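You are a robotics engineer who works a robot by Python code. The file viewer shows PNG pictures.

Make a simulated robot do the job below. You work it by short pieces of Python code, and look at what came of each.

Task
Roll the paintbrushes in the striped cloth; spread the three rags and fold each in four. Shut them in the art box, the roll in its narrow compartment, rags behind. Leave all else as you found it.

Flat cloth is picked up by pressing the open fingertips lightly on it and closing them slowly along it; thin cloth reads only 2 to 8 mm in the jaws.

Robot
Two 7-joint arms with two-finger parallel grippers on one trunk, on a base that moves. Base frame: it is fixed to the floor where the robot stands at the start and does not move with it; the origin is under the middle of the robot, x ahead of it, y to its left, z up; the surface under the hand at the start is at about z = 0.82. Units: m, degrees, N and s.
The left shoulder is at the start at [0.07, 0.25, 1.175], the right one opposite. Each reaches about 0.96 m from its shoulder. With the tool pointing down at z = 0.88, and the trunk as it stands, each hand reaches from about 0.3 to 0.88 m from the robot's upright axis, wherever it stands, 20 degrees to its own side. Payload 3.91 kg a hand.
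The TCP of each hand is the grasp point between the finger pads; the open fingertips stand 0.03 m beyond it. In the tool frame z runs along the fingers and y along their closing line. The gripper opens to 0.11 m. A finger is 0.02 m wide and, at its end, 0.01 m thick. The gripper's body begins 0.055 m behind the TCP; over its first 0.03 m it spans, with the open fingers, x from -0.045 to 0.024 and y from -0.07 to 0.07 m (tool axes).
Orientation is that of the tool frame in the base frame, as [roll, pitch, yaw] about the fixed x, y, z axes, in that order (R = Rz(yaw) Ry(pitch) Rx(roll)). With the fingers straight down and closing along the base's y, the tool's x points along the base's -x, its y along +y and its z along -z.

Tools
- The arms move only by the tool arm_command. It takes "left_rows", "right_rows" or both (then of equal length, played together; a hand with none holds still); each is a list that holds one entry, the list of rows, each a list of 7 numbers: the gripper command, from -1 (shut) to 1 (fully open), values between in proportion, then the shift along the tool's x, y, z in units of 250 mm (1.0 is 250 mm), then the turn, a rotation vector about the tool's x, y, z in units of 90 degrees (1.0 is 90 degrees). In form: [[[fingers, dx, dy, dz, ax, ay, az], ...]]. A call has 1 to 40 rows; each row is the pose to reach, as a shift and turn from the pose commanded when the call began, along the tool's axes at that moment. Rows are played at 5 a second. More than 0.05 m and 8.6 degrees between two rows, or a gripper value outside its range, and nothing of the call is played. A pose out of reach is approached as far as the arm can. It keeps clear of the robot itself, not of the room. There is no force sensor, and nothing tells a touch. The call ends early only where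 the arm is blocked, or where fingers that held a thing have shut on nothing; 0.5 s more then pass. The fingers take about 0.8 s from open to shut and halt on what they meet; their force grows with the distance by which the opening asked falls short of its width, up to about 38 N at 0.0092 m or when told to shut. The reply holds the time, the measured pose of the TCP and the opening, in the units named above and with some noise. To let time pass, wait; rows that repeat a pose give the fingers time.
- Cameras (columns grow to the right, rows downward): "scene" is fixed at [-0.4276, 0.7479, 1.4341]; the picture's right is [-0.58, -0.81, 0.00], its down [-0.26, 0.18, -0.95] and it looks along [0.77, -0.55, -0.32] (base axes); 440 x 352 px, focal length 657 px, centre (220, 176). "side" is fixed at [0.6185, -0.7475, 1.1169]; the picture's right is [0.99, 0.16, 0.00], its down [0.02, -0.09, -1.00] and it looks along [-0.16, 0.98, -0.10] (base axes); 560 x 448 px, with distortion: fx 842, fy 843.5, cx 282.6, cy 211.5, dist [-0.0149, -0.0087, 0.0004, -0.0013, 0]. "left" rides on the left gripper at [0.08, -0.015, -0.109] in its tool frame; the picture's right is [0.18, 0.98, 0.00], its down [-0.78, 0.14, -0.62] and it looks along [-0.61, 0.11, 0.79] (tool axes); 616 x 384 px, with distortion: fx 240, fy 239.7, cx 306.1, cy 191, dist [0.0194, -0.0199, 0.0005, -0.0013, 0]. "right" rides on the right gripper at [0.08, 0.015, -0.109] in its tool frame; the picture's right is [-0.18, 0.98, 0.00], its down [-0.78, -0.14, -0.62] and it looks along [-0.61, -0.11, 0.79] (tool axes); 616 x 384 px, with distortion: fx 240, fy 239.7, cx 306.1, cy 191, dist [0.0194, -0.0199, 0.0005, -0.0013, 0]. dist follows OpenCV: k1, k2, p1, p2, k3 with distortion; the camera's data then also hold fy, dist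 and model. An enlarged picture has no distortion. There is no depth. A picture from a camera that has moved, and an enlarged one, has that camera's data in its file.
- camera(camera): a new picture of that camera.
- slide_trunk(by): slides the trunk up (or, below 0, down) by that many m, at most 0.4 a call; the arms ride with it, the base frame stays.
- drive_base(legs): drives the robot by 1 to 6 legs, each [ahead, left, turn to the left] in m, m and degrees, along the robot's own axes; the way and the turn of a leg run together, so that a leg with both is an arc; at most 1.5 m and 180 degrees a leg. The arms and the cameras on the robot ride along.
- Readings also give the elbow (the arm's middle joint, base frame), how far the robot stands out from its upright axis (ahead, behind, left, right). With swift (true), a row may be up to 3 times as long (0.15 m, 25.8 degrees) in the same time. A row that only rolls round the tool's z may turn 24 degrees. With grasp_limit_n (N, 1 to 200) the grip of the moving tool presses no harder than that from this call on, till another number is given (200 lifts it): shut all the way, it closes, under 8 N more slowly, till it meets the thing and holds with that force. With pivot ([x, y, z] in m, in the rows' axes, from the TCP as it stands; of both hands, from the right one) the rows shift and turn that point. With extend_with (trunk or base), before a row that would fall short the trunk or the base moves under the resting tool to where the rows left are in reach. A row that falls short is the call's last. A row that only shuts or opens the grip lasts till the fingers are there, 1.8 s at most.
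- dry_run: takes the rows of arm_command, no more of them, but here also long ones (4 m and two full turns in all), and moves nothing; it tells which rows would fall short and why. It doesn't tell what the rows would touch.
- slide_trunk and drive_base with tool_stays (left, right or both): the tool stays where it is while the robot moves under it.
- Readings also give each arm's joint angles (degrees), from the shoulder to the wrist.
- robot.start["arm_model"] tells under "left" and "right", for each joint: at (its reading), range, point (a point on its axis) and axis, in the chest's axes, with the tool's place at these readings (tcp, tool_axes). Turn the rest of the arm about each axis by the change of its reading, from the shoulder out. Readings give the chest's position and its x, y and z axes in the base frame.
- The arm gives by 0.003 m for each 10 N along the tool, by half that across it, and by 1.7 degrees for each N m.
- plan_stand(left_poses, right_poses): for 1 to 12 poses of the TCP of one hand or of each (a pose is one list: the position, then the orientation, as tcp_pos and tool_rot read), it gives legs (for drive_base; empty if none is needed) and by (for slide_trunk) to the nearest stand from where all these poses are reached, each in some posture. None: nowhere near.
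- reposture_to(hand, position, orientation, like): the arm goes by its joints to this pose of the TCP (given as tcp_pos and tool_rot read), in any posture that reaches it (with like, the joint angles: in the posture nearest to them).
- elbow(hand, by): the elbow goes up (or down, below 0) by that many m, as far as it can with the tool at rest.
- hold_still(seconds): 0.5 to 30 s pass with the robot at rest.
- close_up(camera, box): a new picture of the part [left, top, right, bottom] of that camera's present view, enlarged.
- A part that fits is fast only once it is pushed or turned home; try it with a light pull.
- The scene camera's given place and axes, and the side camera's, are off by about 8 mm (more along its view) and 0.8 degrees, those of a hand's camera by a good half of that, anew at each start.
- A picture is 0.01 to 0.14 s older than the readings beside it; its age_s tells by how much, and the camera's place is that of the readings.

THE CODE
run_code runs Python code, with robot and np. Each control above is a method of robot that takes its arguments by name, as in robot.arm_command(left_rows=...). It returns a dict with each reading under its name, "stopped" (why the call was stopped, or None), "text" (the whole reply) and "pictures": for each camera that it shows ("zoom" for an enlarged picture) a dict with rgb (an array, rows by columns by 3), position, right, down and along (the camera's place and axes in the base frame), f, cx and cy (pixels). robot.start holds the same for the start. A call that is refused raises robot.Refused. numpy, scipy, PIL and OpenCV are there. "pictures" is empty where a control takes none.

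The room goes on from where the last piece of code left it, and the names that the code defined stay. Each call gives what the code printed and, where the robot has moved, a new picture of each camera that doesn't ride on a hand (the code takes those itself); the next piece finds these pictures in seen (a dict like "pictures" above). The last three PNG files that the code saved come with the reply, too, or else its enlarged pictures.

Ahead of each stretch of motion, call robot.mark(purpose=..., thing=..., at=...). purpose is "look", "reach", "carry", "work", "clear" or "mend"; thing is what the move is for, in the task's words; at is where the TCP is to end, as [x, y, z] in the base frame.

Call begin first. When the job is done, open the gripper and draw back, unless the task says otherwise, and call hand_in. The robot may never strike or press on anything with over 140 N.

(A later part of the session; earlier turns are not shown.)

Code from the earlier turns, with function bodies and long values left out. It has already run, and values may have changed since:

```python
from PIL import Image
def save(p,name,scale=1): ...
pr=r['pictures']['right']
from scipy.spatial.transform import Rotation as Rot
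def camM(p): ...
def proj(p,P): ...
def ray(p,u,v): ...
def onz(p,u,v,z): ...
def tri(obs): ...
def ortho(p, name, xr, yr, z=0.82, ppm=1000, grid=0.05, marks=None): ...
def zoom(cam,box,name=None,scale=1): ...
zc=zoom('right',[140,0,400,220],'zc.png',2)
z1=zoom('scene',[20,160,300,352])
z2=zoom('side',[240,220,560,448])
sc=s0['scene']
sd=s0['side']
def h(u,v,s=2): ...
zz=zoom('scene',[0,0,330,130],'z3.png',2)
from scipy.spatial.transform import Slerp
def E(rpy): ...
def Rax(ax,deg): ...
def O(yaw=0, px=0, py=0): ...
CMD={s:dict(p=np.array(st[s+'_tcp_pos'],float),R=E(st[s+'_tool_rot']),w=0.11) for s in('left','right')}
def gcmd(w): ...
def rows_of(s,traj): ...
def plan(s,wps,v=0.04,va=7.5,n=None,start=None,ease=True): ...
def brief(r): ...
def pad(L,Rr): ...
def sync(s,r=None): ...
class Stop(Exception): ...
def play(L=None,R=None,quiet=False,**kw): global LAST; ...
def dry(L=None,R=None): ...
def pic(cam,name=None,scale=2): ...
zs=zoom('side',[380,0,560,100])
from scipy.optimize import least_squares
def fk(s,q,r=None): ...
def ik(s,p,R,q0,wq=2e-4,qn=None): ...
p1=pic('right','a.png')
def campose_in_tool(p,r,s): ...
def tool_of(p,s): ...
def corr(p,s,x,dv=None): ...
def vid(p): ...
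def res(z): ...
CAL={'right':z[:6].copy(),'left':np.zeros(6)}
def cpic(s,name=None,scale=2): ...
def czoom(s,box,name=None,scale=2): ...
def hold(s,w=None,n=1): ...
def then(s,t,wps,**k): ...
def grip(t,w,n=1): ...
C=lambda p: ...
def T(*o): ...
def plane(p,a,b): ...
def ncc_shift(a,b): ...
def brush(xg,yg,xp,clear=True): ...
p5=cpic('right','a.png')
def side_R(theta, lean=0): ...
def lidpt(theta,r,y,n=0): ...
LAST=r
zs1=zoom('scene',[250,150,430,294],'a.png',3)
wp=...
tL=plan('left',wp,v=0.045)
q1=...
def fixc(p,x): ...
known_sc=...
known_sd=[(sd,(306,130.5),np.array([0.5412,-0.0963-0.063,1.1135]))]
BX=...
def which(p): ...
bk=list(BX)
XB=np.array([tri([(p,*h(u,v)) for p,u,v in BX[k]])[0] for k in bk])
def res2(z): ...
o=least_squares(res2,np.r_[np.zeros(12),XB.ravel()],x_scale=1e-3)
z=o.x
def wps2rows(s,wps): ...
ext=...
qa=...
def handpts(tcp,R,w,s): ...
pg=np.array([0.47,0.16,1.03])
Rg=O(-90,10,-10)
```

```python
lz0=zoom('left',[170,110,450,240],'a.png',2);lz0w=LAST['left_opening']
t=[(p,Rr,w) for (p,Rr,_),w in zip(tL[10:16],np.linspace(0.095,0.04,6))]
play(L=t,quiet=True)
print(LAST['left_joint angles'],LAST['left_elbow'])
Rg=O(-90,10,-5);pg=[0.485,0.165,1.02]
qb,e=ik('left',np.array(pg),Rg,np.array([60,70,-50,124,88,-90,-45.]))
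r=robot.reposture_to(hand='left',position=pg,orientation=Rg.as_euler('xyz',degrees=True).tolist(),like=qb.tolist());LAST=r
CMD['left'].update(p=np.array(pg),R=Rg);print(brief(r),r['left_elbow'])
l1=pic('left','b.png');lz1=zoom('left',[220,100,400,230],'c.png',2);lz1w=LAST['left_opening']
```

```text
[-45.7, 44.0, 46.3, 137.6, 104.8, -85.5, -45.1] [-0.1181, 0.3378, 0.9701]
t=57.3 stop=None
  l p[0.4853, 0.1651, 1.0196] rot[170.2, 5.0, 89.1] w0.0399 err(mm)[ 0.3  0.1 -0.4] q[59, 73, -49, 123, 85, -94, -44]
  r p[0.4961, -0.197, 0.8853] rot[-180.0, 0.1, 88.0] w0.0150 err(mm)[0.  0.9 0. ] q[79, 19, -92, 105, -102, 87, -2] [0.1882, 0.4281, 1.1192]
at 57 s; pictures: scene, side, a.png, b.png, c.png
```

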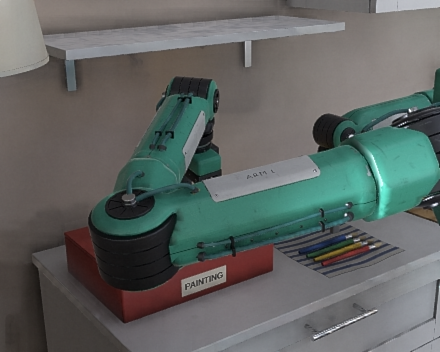

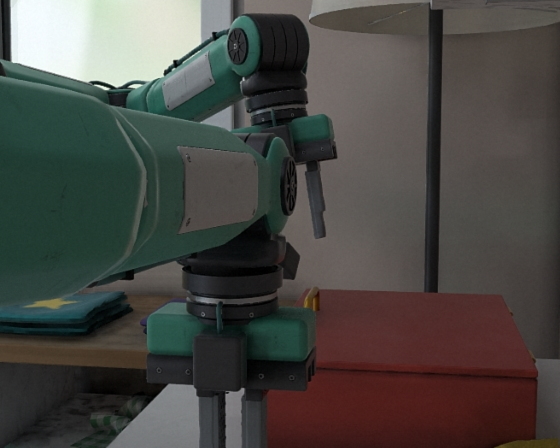

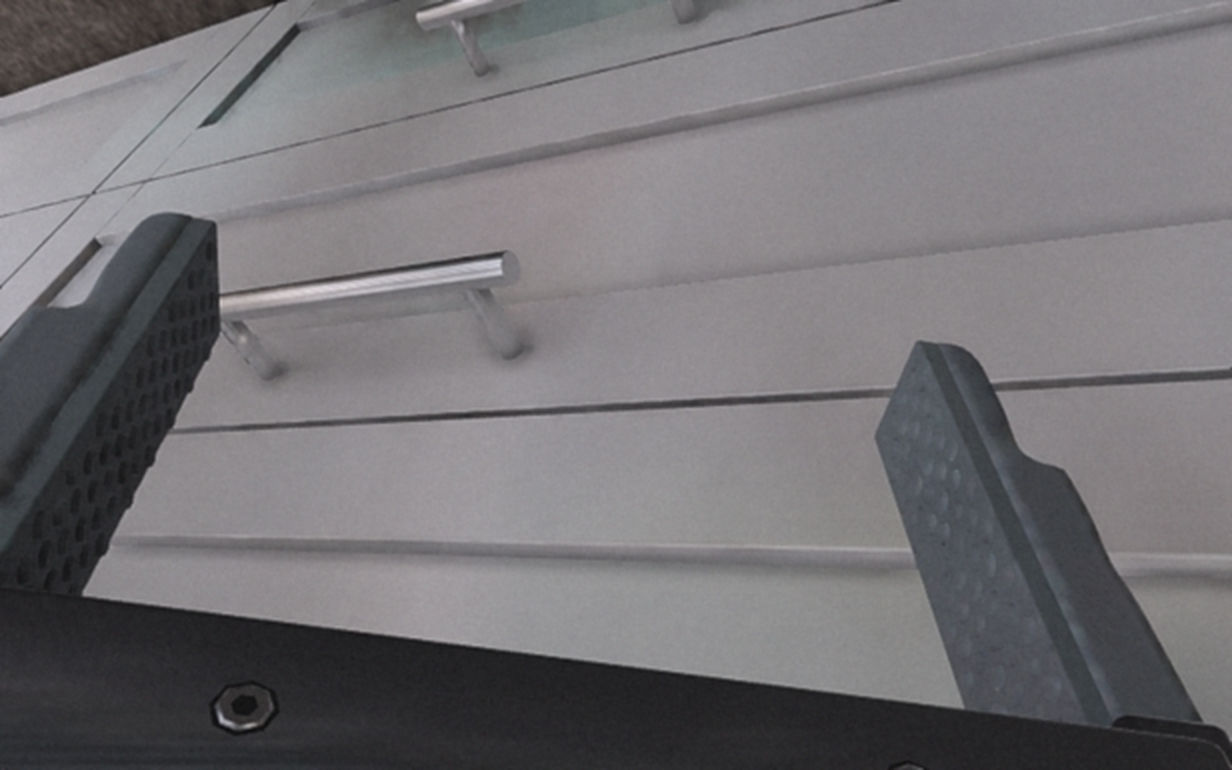

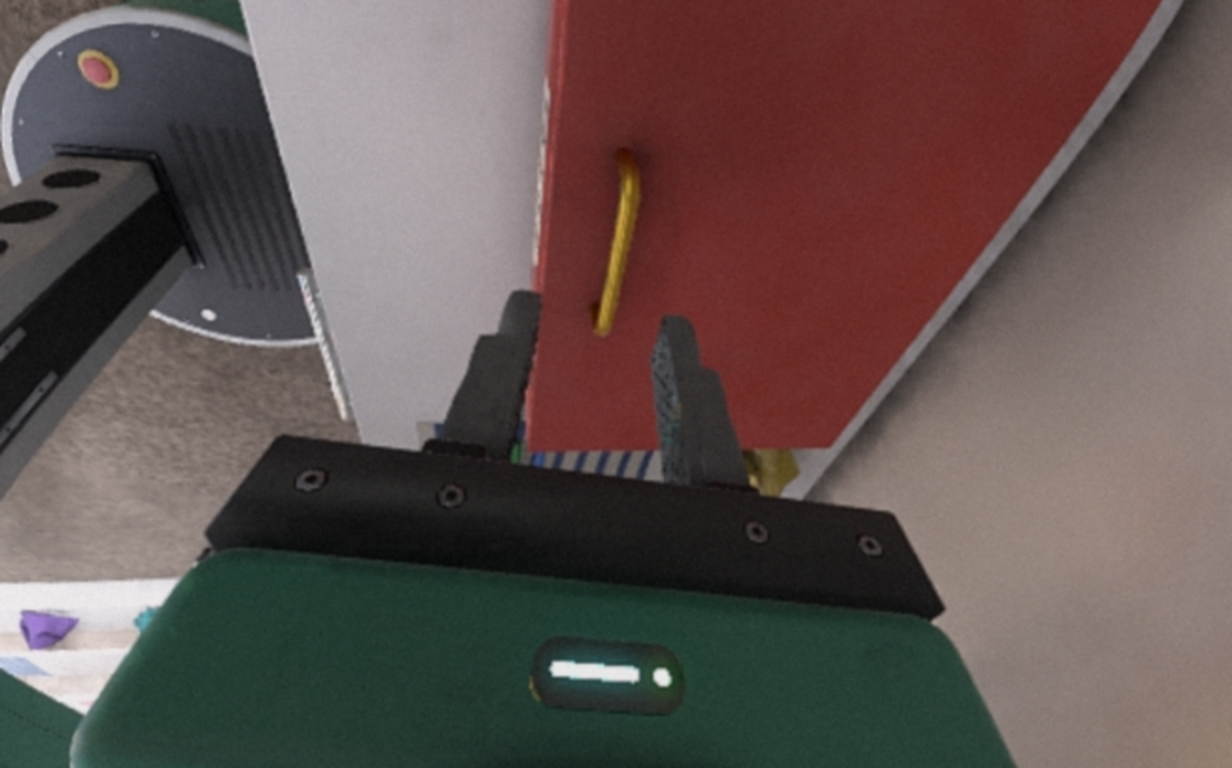

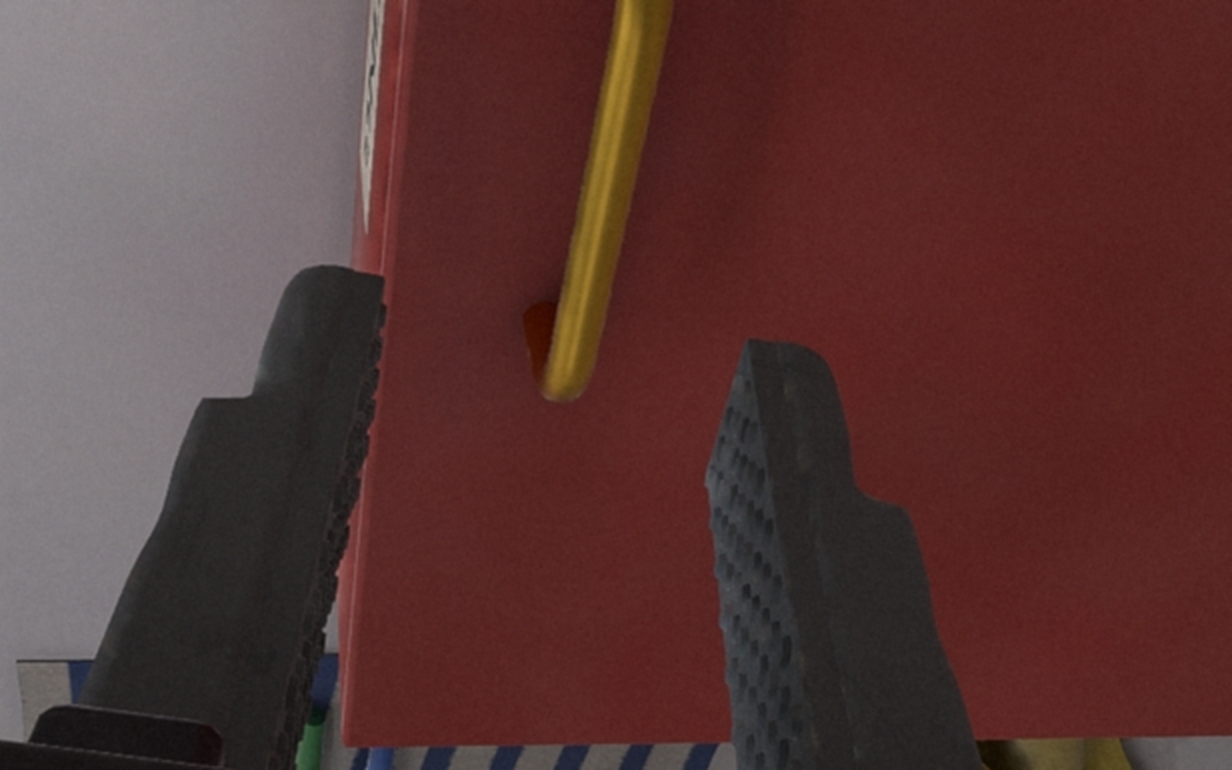

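```python
FTL=[(lz0,lz0w,{(1,-1):(216,222),(-1,-1):(219,330),(1,1):(918,341),(-1,1):(875,438)}),(lz1,lz1w,{(1,-1):(384,276),(1,1):(748,339),(-1,1):(706,475)})]
KL=[(lz1,(17,660),np.array([0.3877,-0.0911,0.82]),0.003),(lz1,(343,746),np.array([0.4791,-0.0238,0.905]),0.003),(l1,(829,447),np.array([0.7267,-0.0239,0.905]),0.003),(l1,(624,155),np.array([0.5094,0.1853,0.905]),0.003)]
def res3(x):
    o=[x[:3]/0.004,x[3:]/np.radians(0.45)]
    for p,w,dd in FTL:
        q=corr(p,'left',x);pt,Rt=q['tool']
        for (sx,sy),(u,v) in dd.items():
            o.append((proj(q,pt+Rt@np.array([sx*0.0097,sy*(w/2+0.0005),0.03]))[0]-h(u,v))/(p['f']/400))
    for p,uv,P,sg in KL:
        q=corr(p,'left',x);o.append((proj(q,P)[0]-h(*uv))/p['f']*np.linalg.norm(P-q['position'])/sg)
    return np.concatenate(o)
o=least_squares(res3,np.zeros(6),x_scale=1e-3);print(o.cost,o.x[:3].round(4),np.degrees(o.x[3:]).round(2),o.fun.round(1));CAL['left']=o.x.copy()
CL=lambda p:corr(p,'left',CAL['left'])
for p,uv,P,sg in KL:print(P,onz(CL(p),*h(*uv),P[2]).round(4))
print('bar',onz(CL(lz1),*h(612,160),0.931).round(4),onz(CL(lz1),*h(580,320),0.931).round(4),'foot R',onz(CL(lz1),*h(543,312),0.905).round(4))
zh=zoom('side',[470,280,560,380],'a.png',2)
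```

```text
9.660802071899063 [ 0.0078  0.0044 -0.0013] [ 0.24 -0.7  -0.26] [ 2.   1.1 -0.3  0.5 -1.6 -0.6 -0.4 -0.4  0.2  1.4  0.4 -0.3  0.4 -0.3
  0.4 -0.  -0.6 -0.6  0.  -0.5 -0.2  0.1 -0.3  0.5 -1.   1.7  0.2  1.8]
[ 0.3877 -0.0911  0.82  ] [ 0.3883 -0.0907  0.82  ]
[ 0.4791 -0.0238  0.905 ] [ 0.4798 -0.0216  0.905 ]
[ 0.7267 -0.0239  0.905 ] [ 0.7256 -0.0164  0.905 ]
[0.5094 0.1853 0.905 ] [0.5079 0.1897 0.905 ]
bar [0.5082 0.1567 0.931 ] [0.5085 0.1273 0.931 ] foot R [0.5083 0.1099 0.905 ]
at 57 s; pictures: a.png
```

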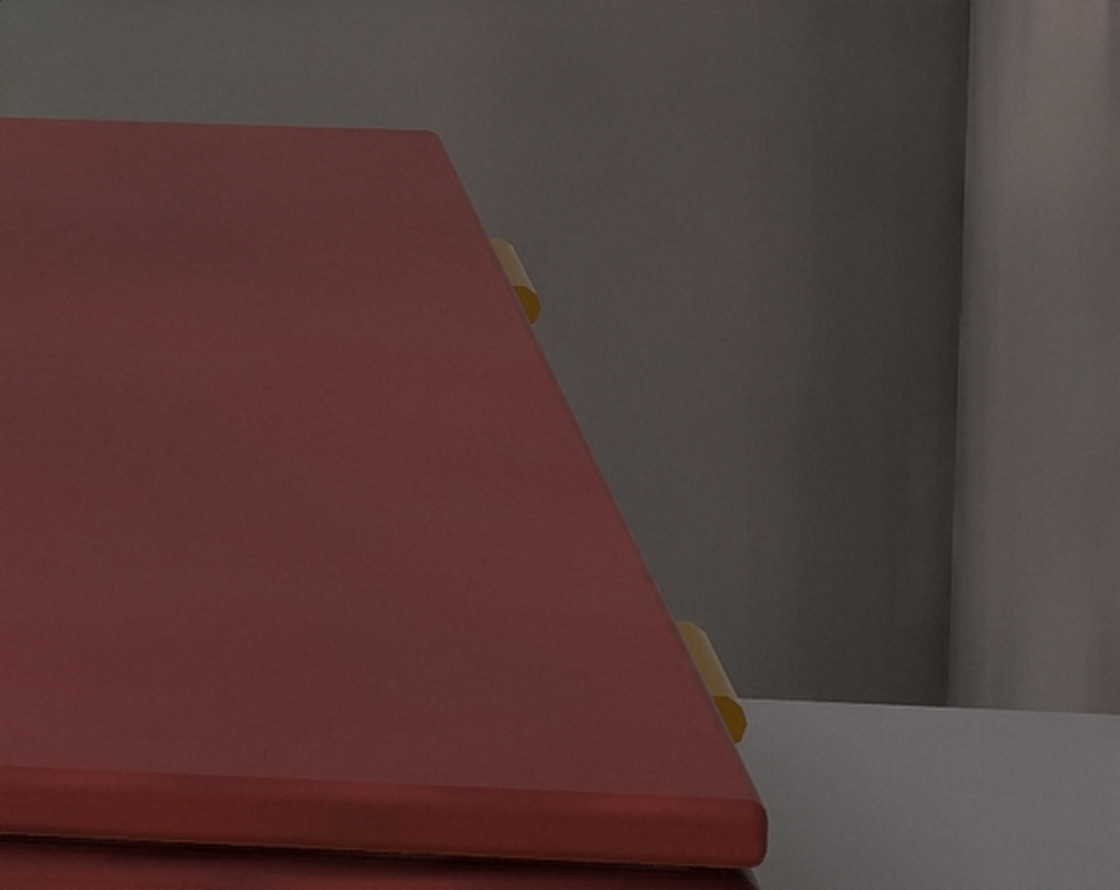

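```python
HG=np.array([0.727,0,0.899]);ZT=0.818
LID=[0.0]
def boxd(P,lo,hi):
    lo=np.array(lo);hi=np.array(hi);d=np.maximum(lo-P,P-hi)
    return np.linalg.norm(np.maximum(d,0),axis=-1)+np.minimum(d.max(-1),0)
def handcloud(p,R,w,s):
    sy=-1 if s=='left' else 1
    fing=[[sx*0.01,sg*(w/2+t),z] for sx in(-1,1) for sg in(-1,1) for z,t in((0.03,0),(0.028,0.01),(0.01,0.015),(-0.02,0.018),(-0.05,0.02))]
    body=[[x,y,z] for x in(-0.024,0,0.024) for y in np.linspace(-0.07,0.07,5) for z in(-0.055,-0.085,-0.11)]+[[-0.045,y,z] for y in(-0.02,0.02) for z in(-0.055,-0.1)]
    cam=[[0.08+a,sy*0.015+b,-0.109+c] for a in(-0.015,0.035) for b in(-0.02,0.02) for c in(-0.04,0.012)]
    ang=np.radians(np.arange(0,360,45))
    wr=[[0.052*np.cos(a),0.052*np.sin(a),z] for a in ang for z in(-0.15,-0.19,-0.225)]+[[0,0,-0.24]]
    return {k:np.array(p)+R.apply(np.array(v)) for k,v in dict(fing=fing,body=body,cam=cam,wrist=wr).items()}
def obst(P,th=None):
    th=LID[0] if th is None else th
    a=np.radians(th);u=np.array([-np.cos(a),0,np.sin(a)]);n=np.array([np.sin(a),0,np.cos(a)])
    Q=np.stack([(P-HG)@u,P[:,1],(P-HG)@n],1)
    return {'table':boxd(P,[0.338,-2,0],[0.86,0.35,ZT]),'box':boxd(P,[0.48,-0.024,0.8],[0.727,0.314,0.899]),'lid':boxd(Q,[0,-0.024,0],[0.247,0.314,0.006]),
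     'shelf':boxd(P,[0.63,-0.52,1.245],[0.9,0.32,1.29]),'wall':0.875-P[:,0],'roller':boxd(P,[0.73,-0.95,0.8],[0.8,-0.70,0.875]),'rack':boxd(P,[0.405,-0.685,0.8],[0.565,-0.478,0.84])}
def clear(s,traj,thr=0.03,th=None):
    best={}
    for i,(p,R,w) in enumerate(traj):
        for k,P in handcloud(p,R,w,s).items():
            for ob,d in obst(P,None if th is None else th[i]).items():
                m=d.min()
                if m<best.get((k,ob),(9,))[0]:best[(k,ob)]=(m,i)
    print(s,'n=%d'%len(traj),{'%s-%s'%k:(round(float(v[0]),3),v[1]) for k,v in best.items() if v[0]<thr})
def both(a,b):
    a,b=pad(a,b);m=(9,)
    for i,(x,y) in enumerate(zip(a,b)):
        A=handcloud(*x,'left');B=handcloud(*y,'right')
        for ka in A:
            for kb in B:
                d=np.linalg.norm(A[ka][:,None]-B[kb][None],axis=2).min()
                if d<m[0]:m=(round(float(d),3),ka,kb,i)
    print('hands',m)
def Lhandle(th,px):
    Rr=O(-90,px);return lidpt(th,0.2185,0.147,0.032)-Rr.apply([0,0,0.016]),Rr
ph,Rh=Lhandle(0,5)
tL=plan('left',[(ph-Rh.apply([0,0,0.035]),Rh,0.035),(ph,Rh,None)],v=0.025)
pre=lidpt(30,0.19,-0.085,0.003)
tR=plan('right',[([0.50,-0.19,0.93],O(-92,0,12),0.02),(pre,side_R(30),0.035)],v=0.04,va=8)
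nR=len(tR);tL=plan('left',[(ph-Rh.apply([0,0,0.035]),Rh,0.035),(ph,Rh,None)],n=nR)
clear('left',tL);clear('right',tR)
upL=[(*Lhandle(th,5+th/3),0.0) for th in(1.5,5,10,15,20,25,28.5,30)]
inR=[(lidpt(30,0.19,-0.019,0.003),side_R(30),0.016)]+[(lidpt(th,0.19,-0.019,0.003),side_R(th),0.016) for th in range(40,111,10)]
clear('left',upL,th=(1.5,5,10,15,20,25,28.5,30));clear('right',inR,th=list(range(30,111,10)),thr=0.06)
dry(L=tL+upL,R=tR+[tR[-1]]*len(upL)+inR)
```

```text
left n=15 {'fing-box': (0.017, 14), 'fing-lid': (0.011, 14)}
right n=15 {}
left n=8 {'fing-box': (0.024, 0), 'fing-lid': (0.01, 5)}
right n=9 {'fing-lid': (0.005, 4), 'fing-wall': (0.05, 8), 'body-box': (0.056, 0), 'body-lid': (0.05, 1), 'body-wall': (0.006, 8), 'cam-shelf': (0.039, 5), 'cam-wall': (0.008, 8), 'wrist-wall': (0.031, 8)}
every row is in reach
at 57 s; pictures: scene, side
```

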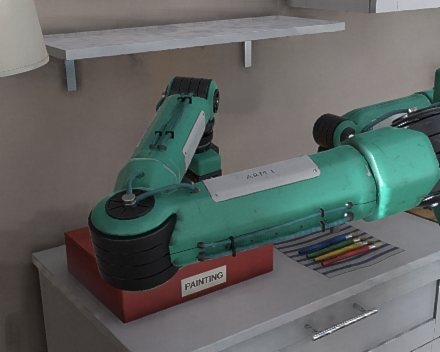

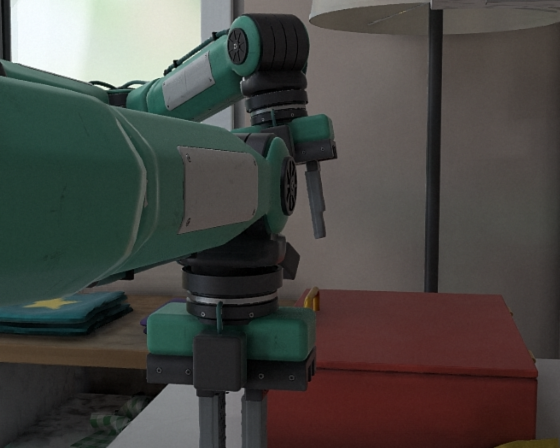

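```python
RL=0.16
pre=lidpt(30,RL,-0.085,0.003)
tR=plan('right',[([0.505,-0.19,0.93],O(-92,0,12),0.02),(pre,side_R(30),0.035)],v=0.04,va=8)
tL=plan('left',[(ph-Rh.apply([0,0,0.035]),Rh,0.035),(ph,Rh,None)],n=len(tR))
clear('right',tR)
robot.mark(purpose='reach',thing='art box',at=ph.round(3).tolist())
play(L=tL,R=tR,quiet=True)
r=play(L=hold('left',0.0),grasp_limit_n=14)
assert 0.005<r['left_opening']<0.013
robot.mark(purpose='work',thing='art box',at=upL[-1][0].round(3).tolist())
play(L=upL)
LID[0]=30
ra=cpic('right','a.png');la=cpic('left','b.png')
```

```text
right n=15 {}
t=64.1 stop=None
  l p[0.5063, 0.1465, 0.9468] rot[175.5, 0.1, 90.3] w0.0078 err(mm)[-0.8 -0.5 -0.1] q[56, 65, -55, 118, 76, -96, -42]
  r p[0.5893, -0.0856, 0.9815] rot[90.1, -30.1, 180.0] w0.0353 err(mm)[-0.6 -0.6 -0.1] q[45, 17, -54, 89, -61, 40, -128]
t=66.2 stop=None
  l p[0.5484, 0.1467, 1.0523] rot[165.4, 0.3, 89.8] w0.0078 err(mm)[-1.2 -0.3  0.9] q[66, 62, -50, 116, 77, -101, -44]
  r p[0.5893, -0.0855, 0.9816] rot[90.1, -30.1, 180.0] w0.0353 err(mm)[-0.6 -0.5  0. ] q[45, 17, -54, 89, -61, 40, -128]
at 66 s; pictures: scene, side, a.png, b.png
```

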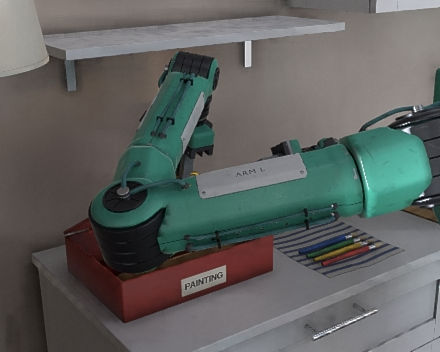

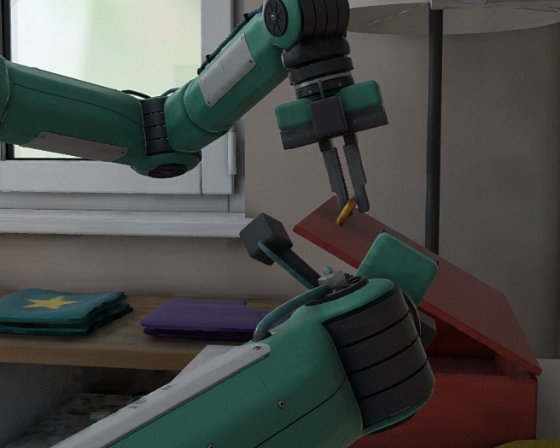

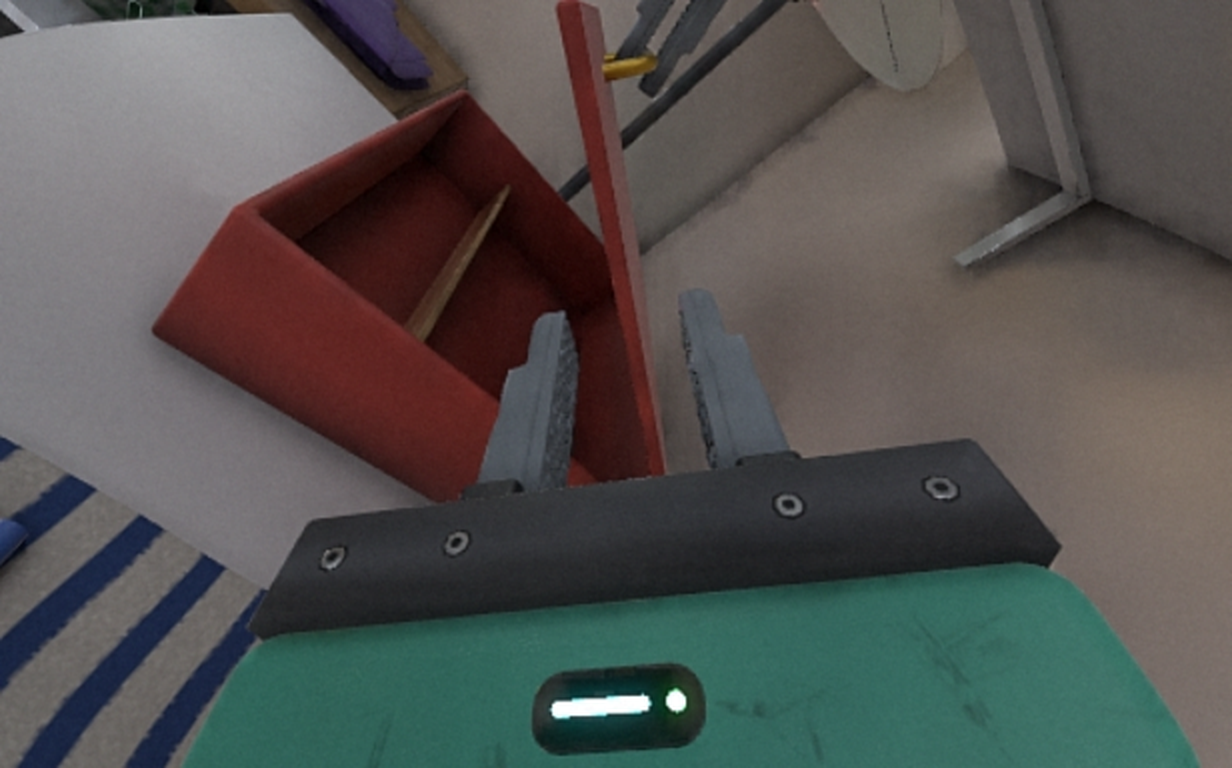

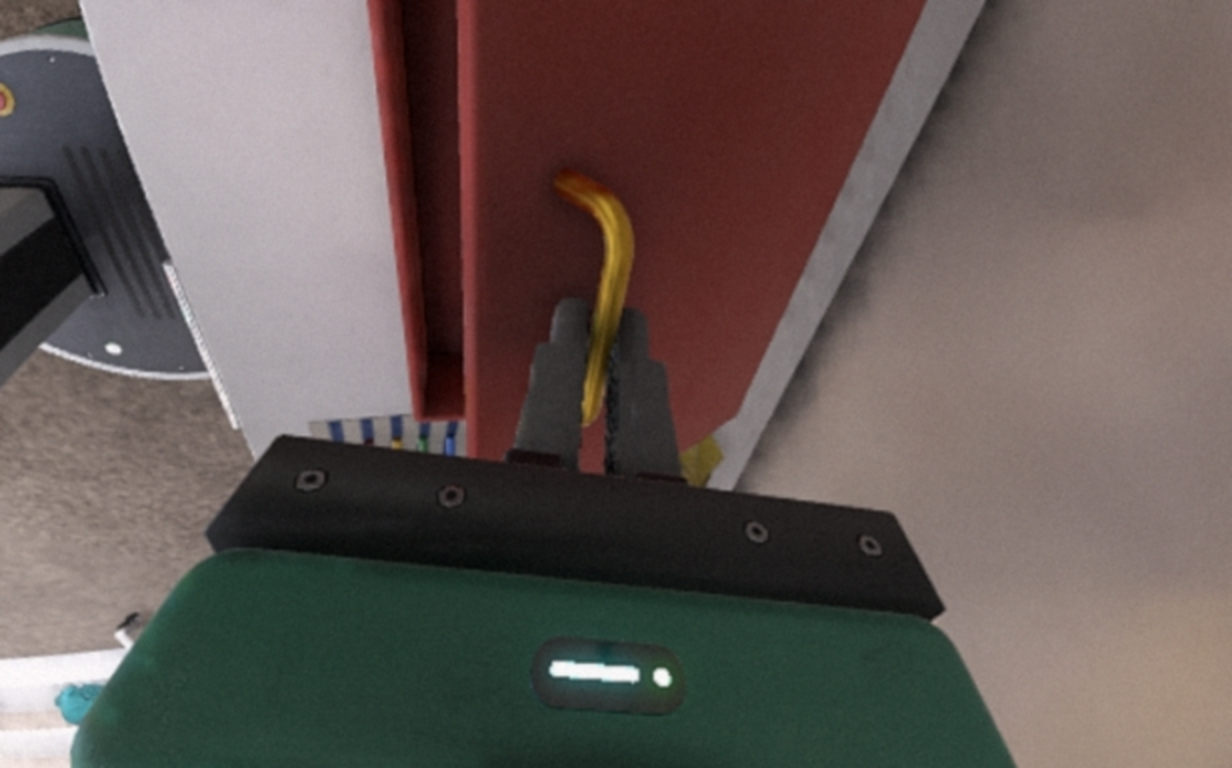

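```python
robot.mark(purpose='reach',thing='art box',at=lidpt(30,RL,-0.019,0.003).round(3).tolist())
t=plan('right',[(lidpt(30,RL,-0.04,0.003),None,0.03),(lidpt(30,RL,-0.019,0.003),None,0.0125)],v=0.025)
play(R=t,quiet=True)
robot.mark(purpose='work',thing='art box',at=lidpt(97,RL,-0.019,0.003).round(3).tolist())
pc=CMD['left']['p'];Rc=CMD['left']['R']
tL=then('left',hold('left',0.025,2),[(pc-Rc.apply([0,0,0.028]),None,None),([0.47,0.13,1.075],None,None),([0.40,0.06,1.04],O(-90,10),0.045)],v=0.035)
ths=[30]*6+[32,37,44,51,58,65,72,79,85,90,94,97]
tR=[(lidpt(th,RL,-0.019,0.003),side_R(th),0.0125) for th in ths]
a,b=pad(tL,tR);clear('left',a,th=ths+[97]*20);both(tL,tR)
play(L=tL,R=tR)
ra=czoom('right',[200,0,440,240],'a.png')
```

```text
left n=18 {'fing-lid': (0.002, 0)}
hands (0.131, 'fing', 'fing', 0)
t=72.0 stop=None
  l p[0.4004, 0.0602, 1.0399] rot[170.3, 0.0, 90.1] w0.0460 err(mm)[ 0.4  0.2 -0.1] q[69, 62, -55, 141, 87, -105, -16]
  r p[0.7496, -0.0201, 1.0569] rot[-89.3, -83.1, -0.9] w0.0122 err(mm)[ 0.1 -1.1 -0.5] q[68, -1, -57, 46, -44, 52, -76]
at 72 s; pictures: scene, side, a.png
```

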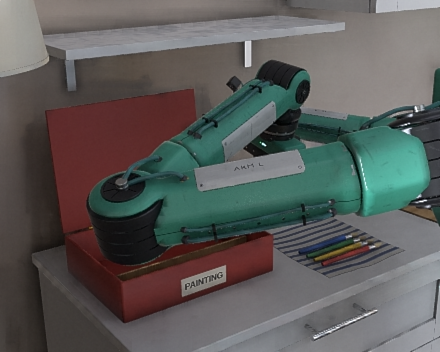

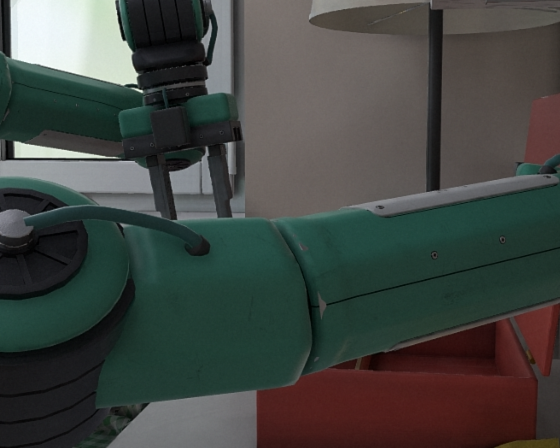

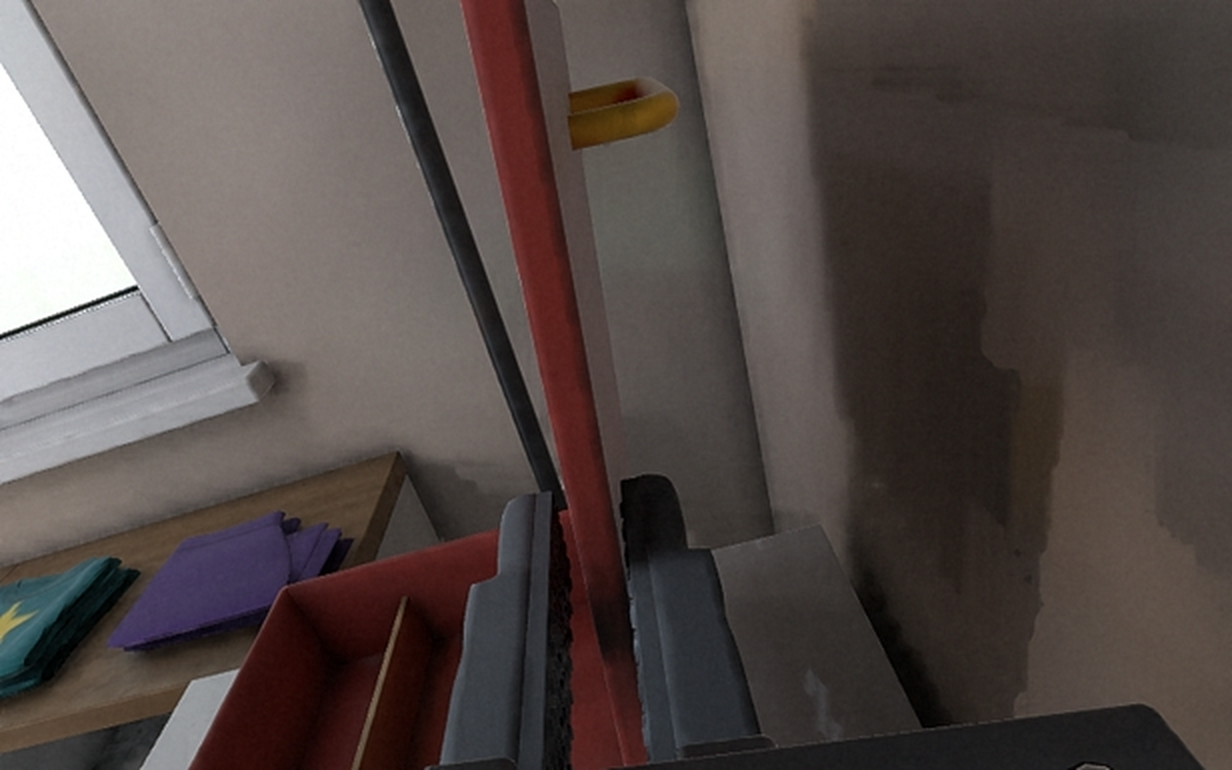

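```python
tR=[(lidpt(th,RL,-0.019,0.003),side_R(th),w) for th,w in((98.5,0.02),(100,0.028),(101.5,0.036),(102.5,0.044))]
play(R=tR)
ra=czoom('right',[200,0,440,240],'a.png')
```

```text
t=73.3 stop=None
  l p[0.4002, 0.0603, 1.0399] rot[170.3, 0.0, 90.1] w0.0460 err(mm)[ 0.2  0.3 -0.1] q[69, 62, -55, 141, 87, -105, -16]
  r p[0.7647, -0.0189, 1.0555] rot[-89.4, -77.4, -0.5] w0.0445 err(mm)[0.1 0.1 0.9] q[70, -4, -56, 38, -42, 56, -73]
at 73 s; pictures: scene, side, a.png
```

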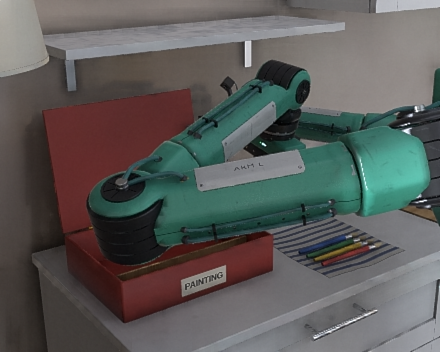

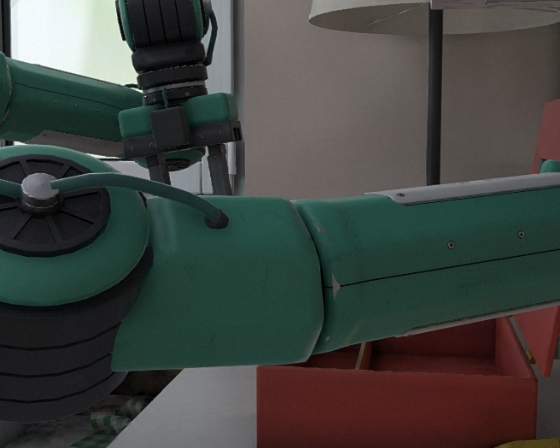

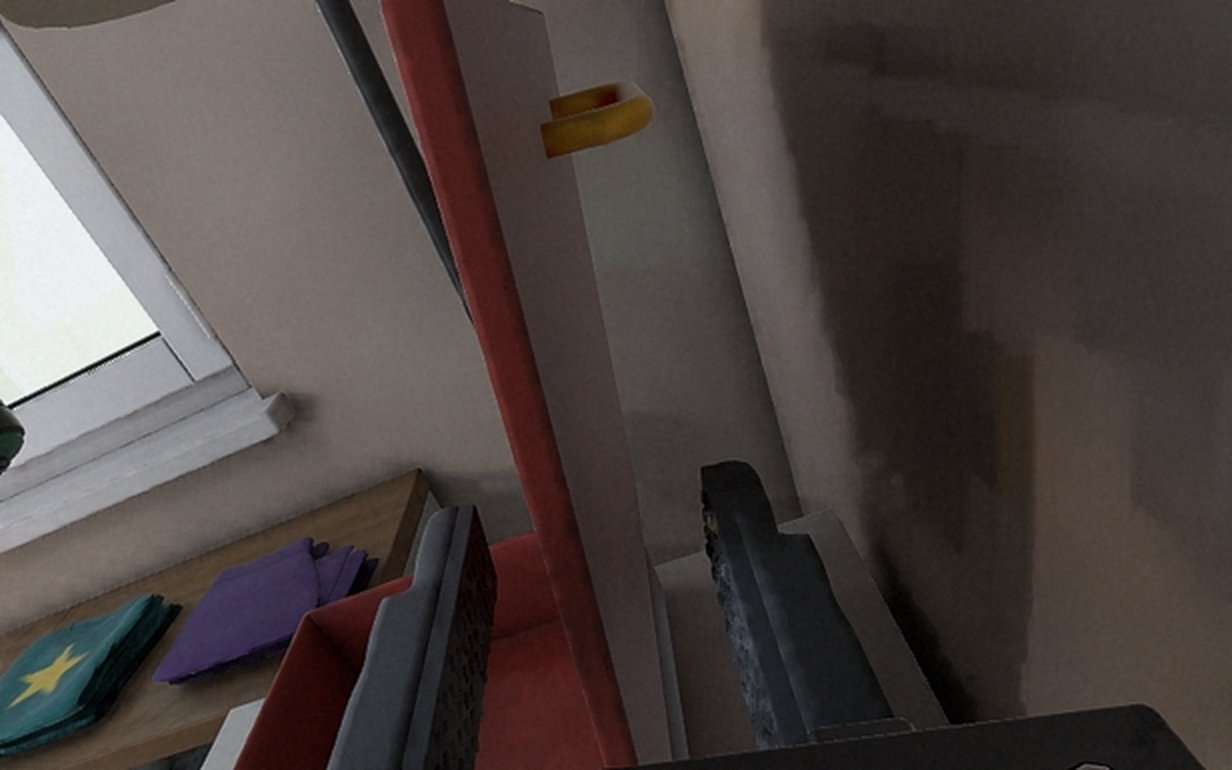

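```python
LID[0]=100.5
la=cpic('left','a.png')
pLf=np.array([0.398,-0.103,0.875]);pRf=np.array([0.392,-0.293,0.875])
tR=plan('right',[(lidpt(101,RL,-0.085,0.003),side_R(100),0.045),([0.62,-0.22,1.02],Rot.from_quat(Slerp([0,1],Rot.concatenate([side_R(100),O(-90)]))(0.4).as_quat()),None),([0.43,-0.29,0.93],O(-90),None),(pRf,O(-90),0.045)],v=0.045,va=8)
tL=plan('left',[([0.40,-0.04,0.98],O(-90,0),None),([0.398,-0.095,0.92],None,None),(pLf,O(-90),0.045)],n=len(tR))
clear('right',tR,thr=0.05);clear('left',tL,thr=0.05);both(tL,tR)
ex=lambda p:[(np.array([p[0],p[1],0.848]),O(-90),0.04),(np.array([0.45,p[1],0.9]),O(-90,-10),0.0),(np.array([0.515,p[1],0.862]),O(-90,-45),0.0)]
dry(L=tL+ex(pLf),R=tR+ex(pRf))
```

```text
right n=16 {'fing-table': (0.027, 15), 'fing-lid': (0.014, 0), 'body-wall': (0.038, 0), 'cam-shelf': (0.044, 5), 'wrist-shelf': (0.05, 6)}
left n=16 {'fing-table': (0.027, 15)}
hands (0.024, 'wrist', 'cam', 14)
every row is in reach
at 73 s; pictures: scene, side, a.png
```

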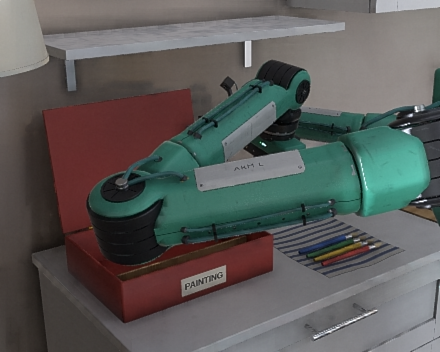

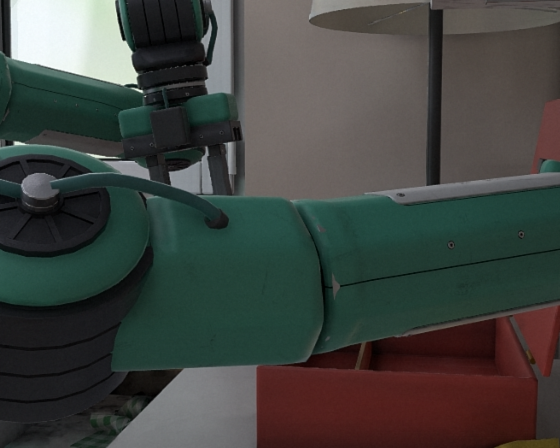

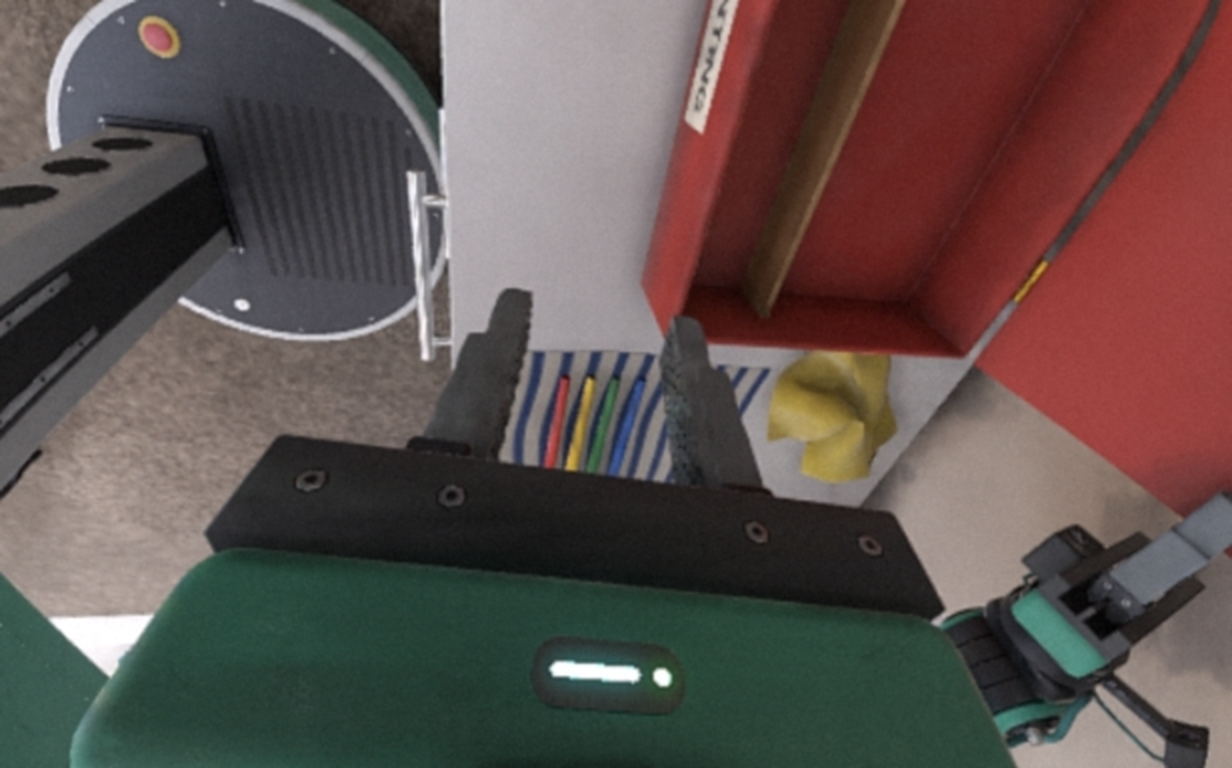

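```python
def ony(p,u,v,y):
    c,w=ray(p,u,v);return c+w*(y-c[1])/w[1]
print('divider top',ony(la,*h(765,316),-0.016),'bottom',ony(la,*h(745,290),-0.016),'back bottom',ony(la,*h(906,302),-0.016),'back top',ony(la,*h(963,352),-0.016))
robot.mark(purpose='reach',thing='striped cloth',at=[0.392,-0.293,0.848])
play(L=tL,R=tR)
la=cpic('left','a.png');ra=cpic('right','b.png')
A=ortho(la,None,(0.33,0.58),(-0.33,-0.05),z=0.82,ppm=2400);B=ortho(ra,None,(0.33,0.58),(-0.40,-0.12),z=0.82,ppm=2400)
def ortho2(lst,name,**k):
    ims=[]
    for p,xr,yr in lst:
        ortho(p,'/tmp/_o.png',xr,yr,**k);ims.append(np.array(Image.open('/tmp/_o.png')))
    Image.fromarray(np.concatenate(ims,1)).save(name)
ortho2([(la,(0.33,0.64),(-0.30,-0.03)),(ra,(0.33,0.64),(-0.40,-0.15))],'c.png',z=0.82,ppm=2600,grid=0.02)
```

```text
divider top [ 0.56670024 -0.016       0.86149047] bottom [ 0.56586026 -0.016       0.82232067] back bottom [ 0.72936483 -0.016       0.81528444] back top [ 0.72668725 -0.016       0.8915416 ]
t=77.6 stop=None
  l p[0.3981, -0.1028, 0.8747] rot[180.0, -0.1, 90.2] w0.0460 err(mm)[ 0.1  0.2 -0.3] q[65, 36, -83, 128, 69, -96, 0]
  r p[0.3918, -0.2925, 0.8744] rot[179.8, -0.1, 89.9] w0.0445 err(mm)[-0.2  0.5 -0.6] q[90, 32, -110, 128, -103, 74, 8]
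at 78 s; pictures: scene, side, b.png, _o.png, c.png
```

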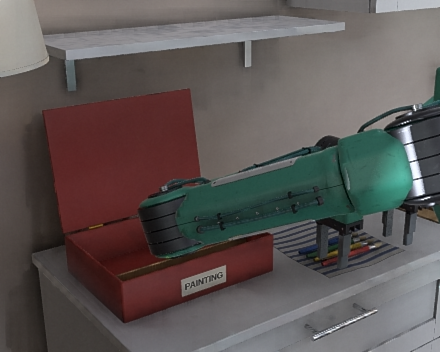

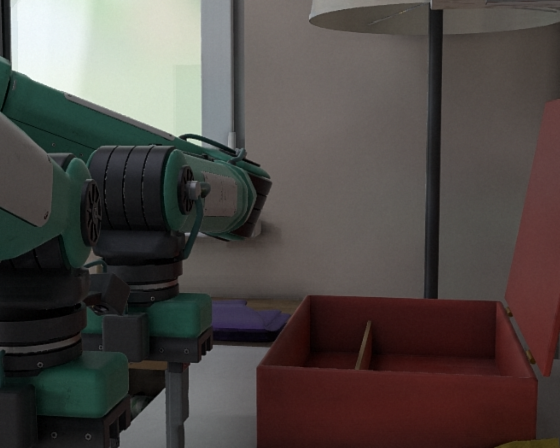

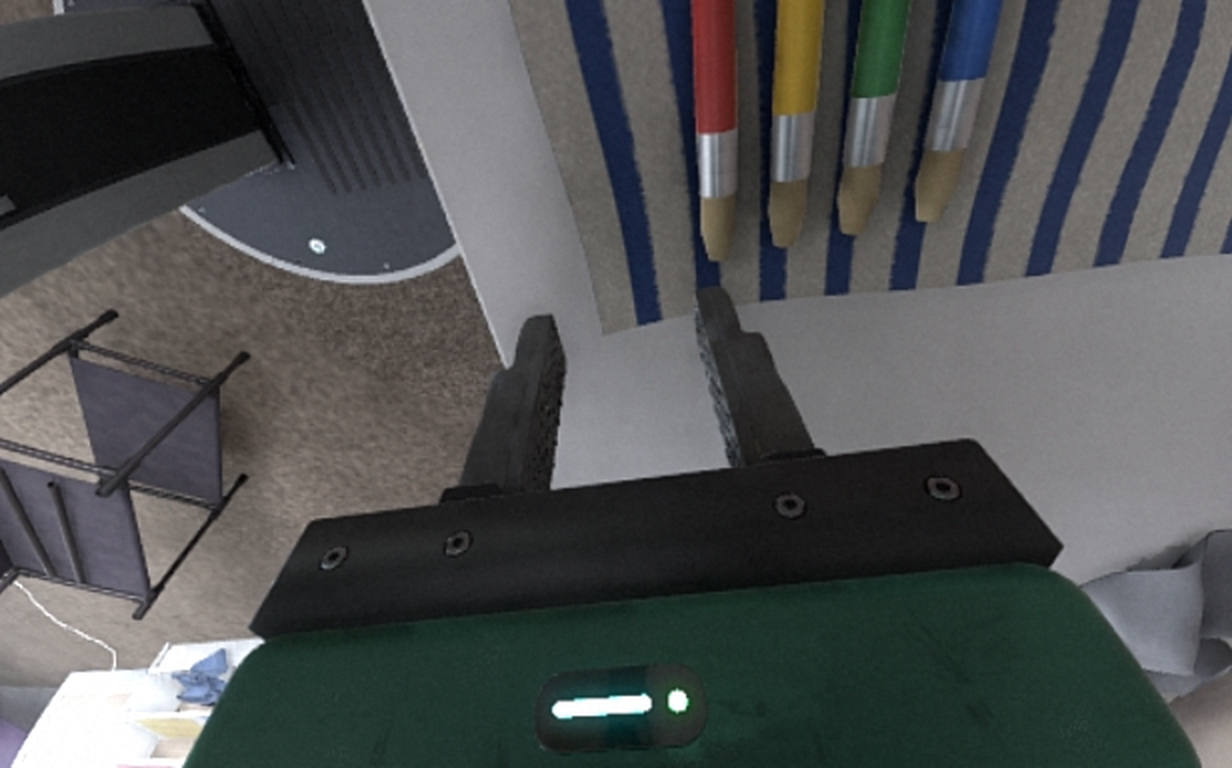

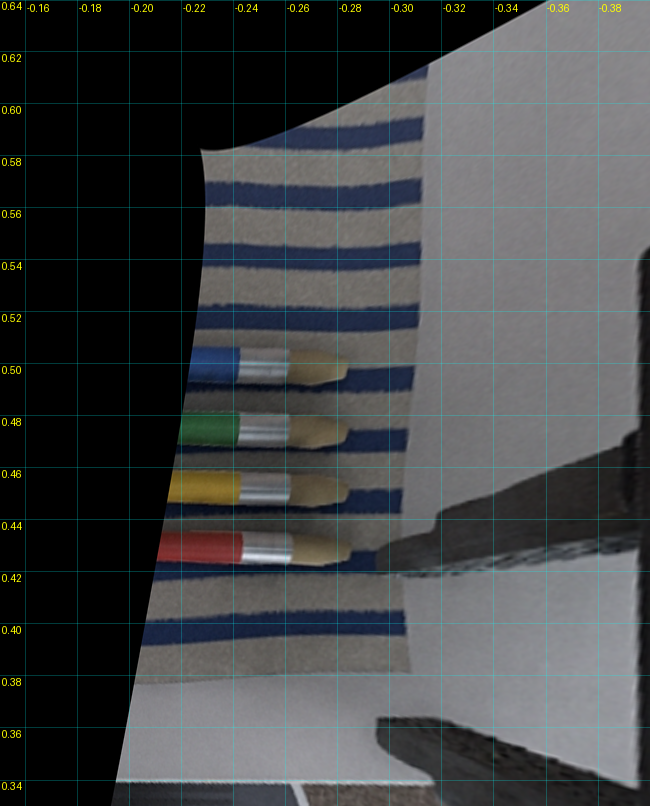

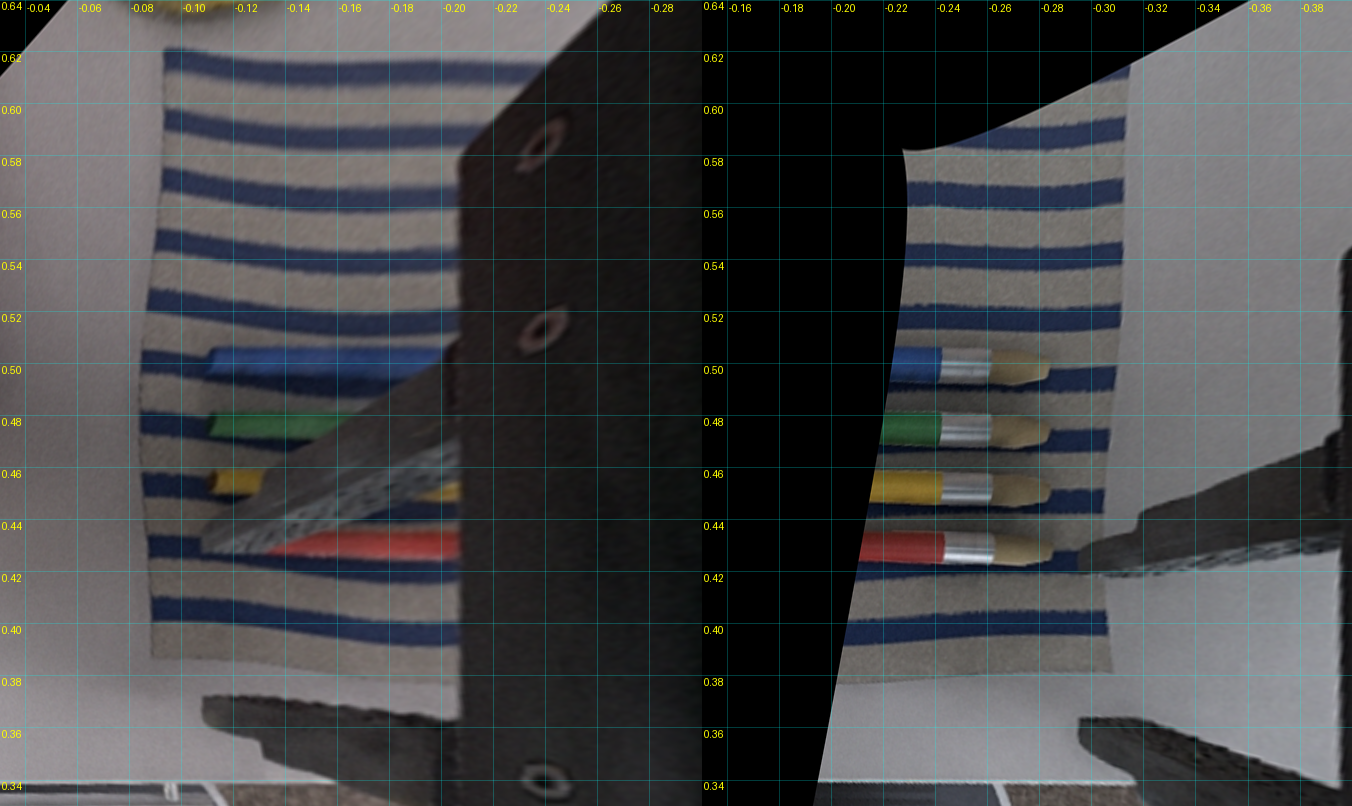

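```python
def ortho2(lst,name,**k):
    ims=[]
    for p,xr,yr in lst:
        ortho(p,'/tmp/_o.bmp',xr,yr,**k);ims.append(np.array(Image.open('/tmp/_o.bmp')))
    Image.fromarray(np.concatenate(ims,1)).save(name)
gL=np.array([0.399,-0.0975,0.847]);gR=np.array([0.394,-0.2945,0.847])
tL=plan('left',[(gL+[0,0,0.009],None,0.036)],n=2,ease=False);tL=then('left',tL,[(gL,None,None)],n=2,ease=False)
tR=plan('right',[(gR+[0,0,0.009],None,0.036)],n=2,ease=False);tR=then('right',tR,[(gR,None,None)],n=2,ease=False)
play(L=tL,R=tR)
def duo(name,boxL=[200,70,420,230],boxR=[200,70,420,230]):
    a=czoom('left',boxL);b=czoom('right',boxR)
    Image.fromarray(np.concatenate([a['rgb'],b['rgb']],1)).resize((1540,481),Image.LANCZOS).save(name);return a,b
duo('a.png');zoom('scene',[280,190,430,300],'b.png',2);
```

```text
t=78.7 stop=None
  l p[0.3989, -0.0975, 0.8498] rot[-180.0, -0.1, 90.1] w0.0357 err(mm)[-0.1  0.   2.8] q[62, 37, -85, 127, 65, -94, -2]
  r p[0.3938, -0.2944, 0.8498] rot[179.5, -0.1, 90.0] w0.0365 err(mm)[-0.2  0.1  2.8] q[88, 32, -112, 127, -107, 73, 8]
at 79 s; pictures: scene, side, a.png, b.png
```

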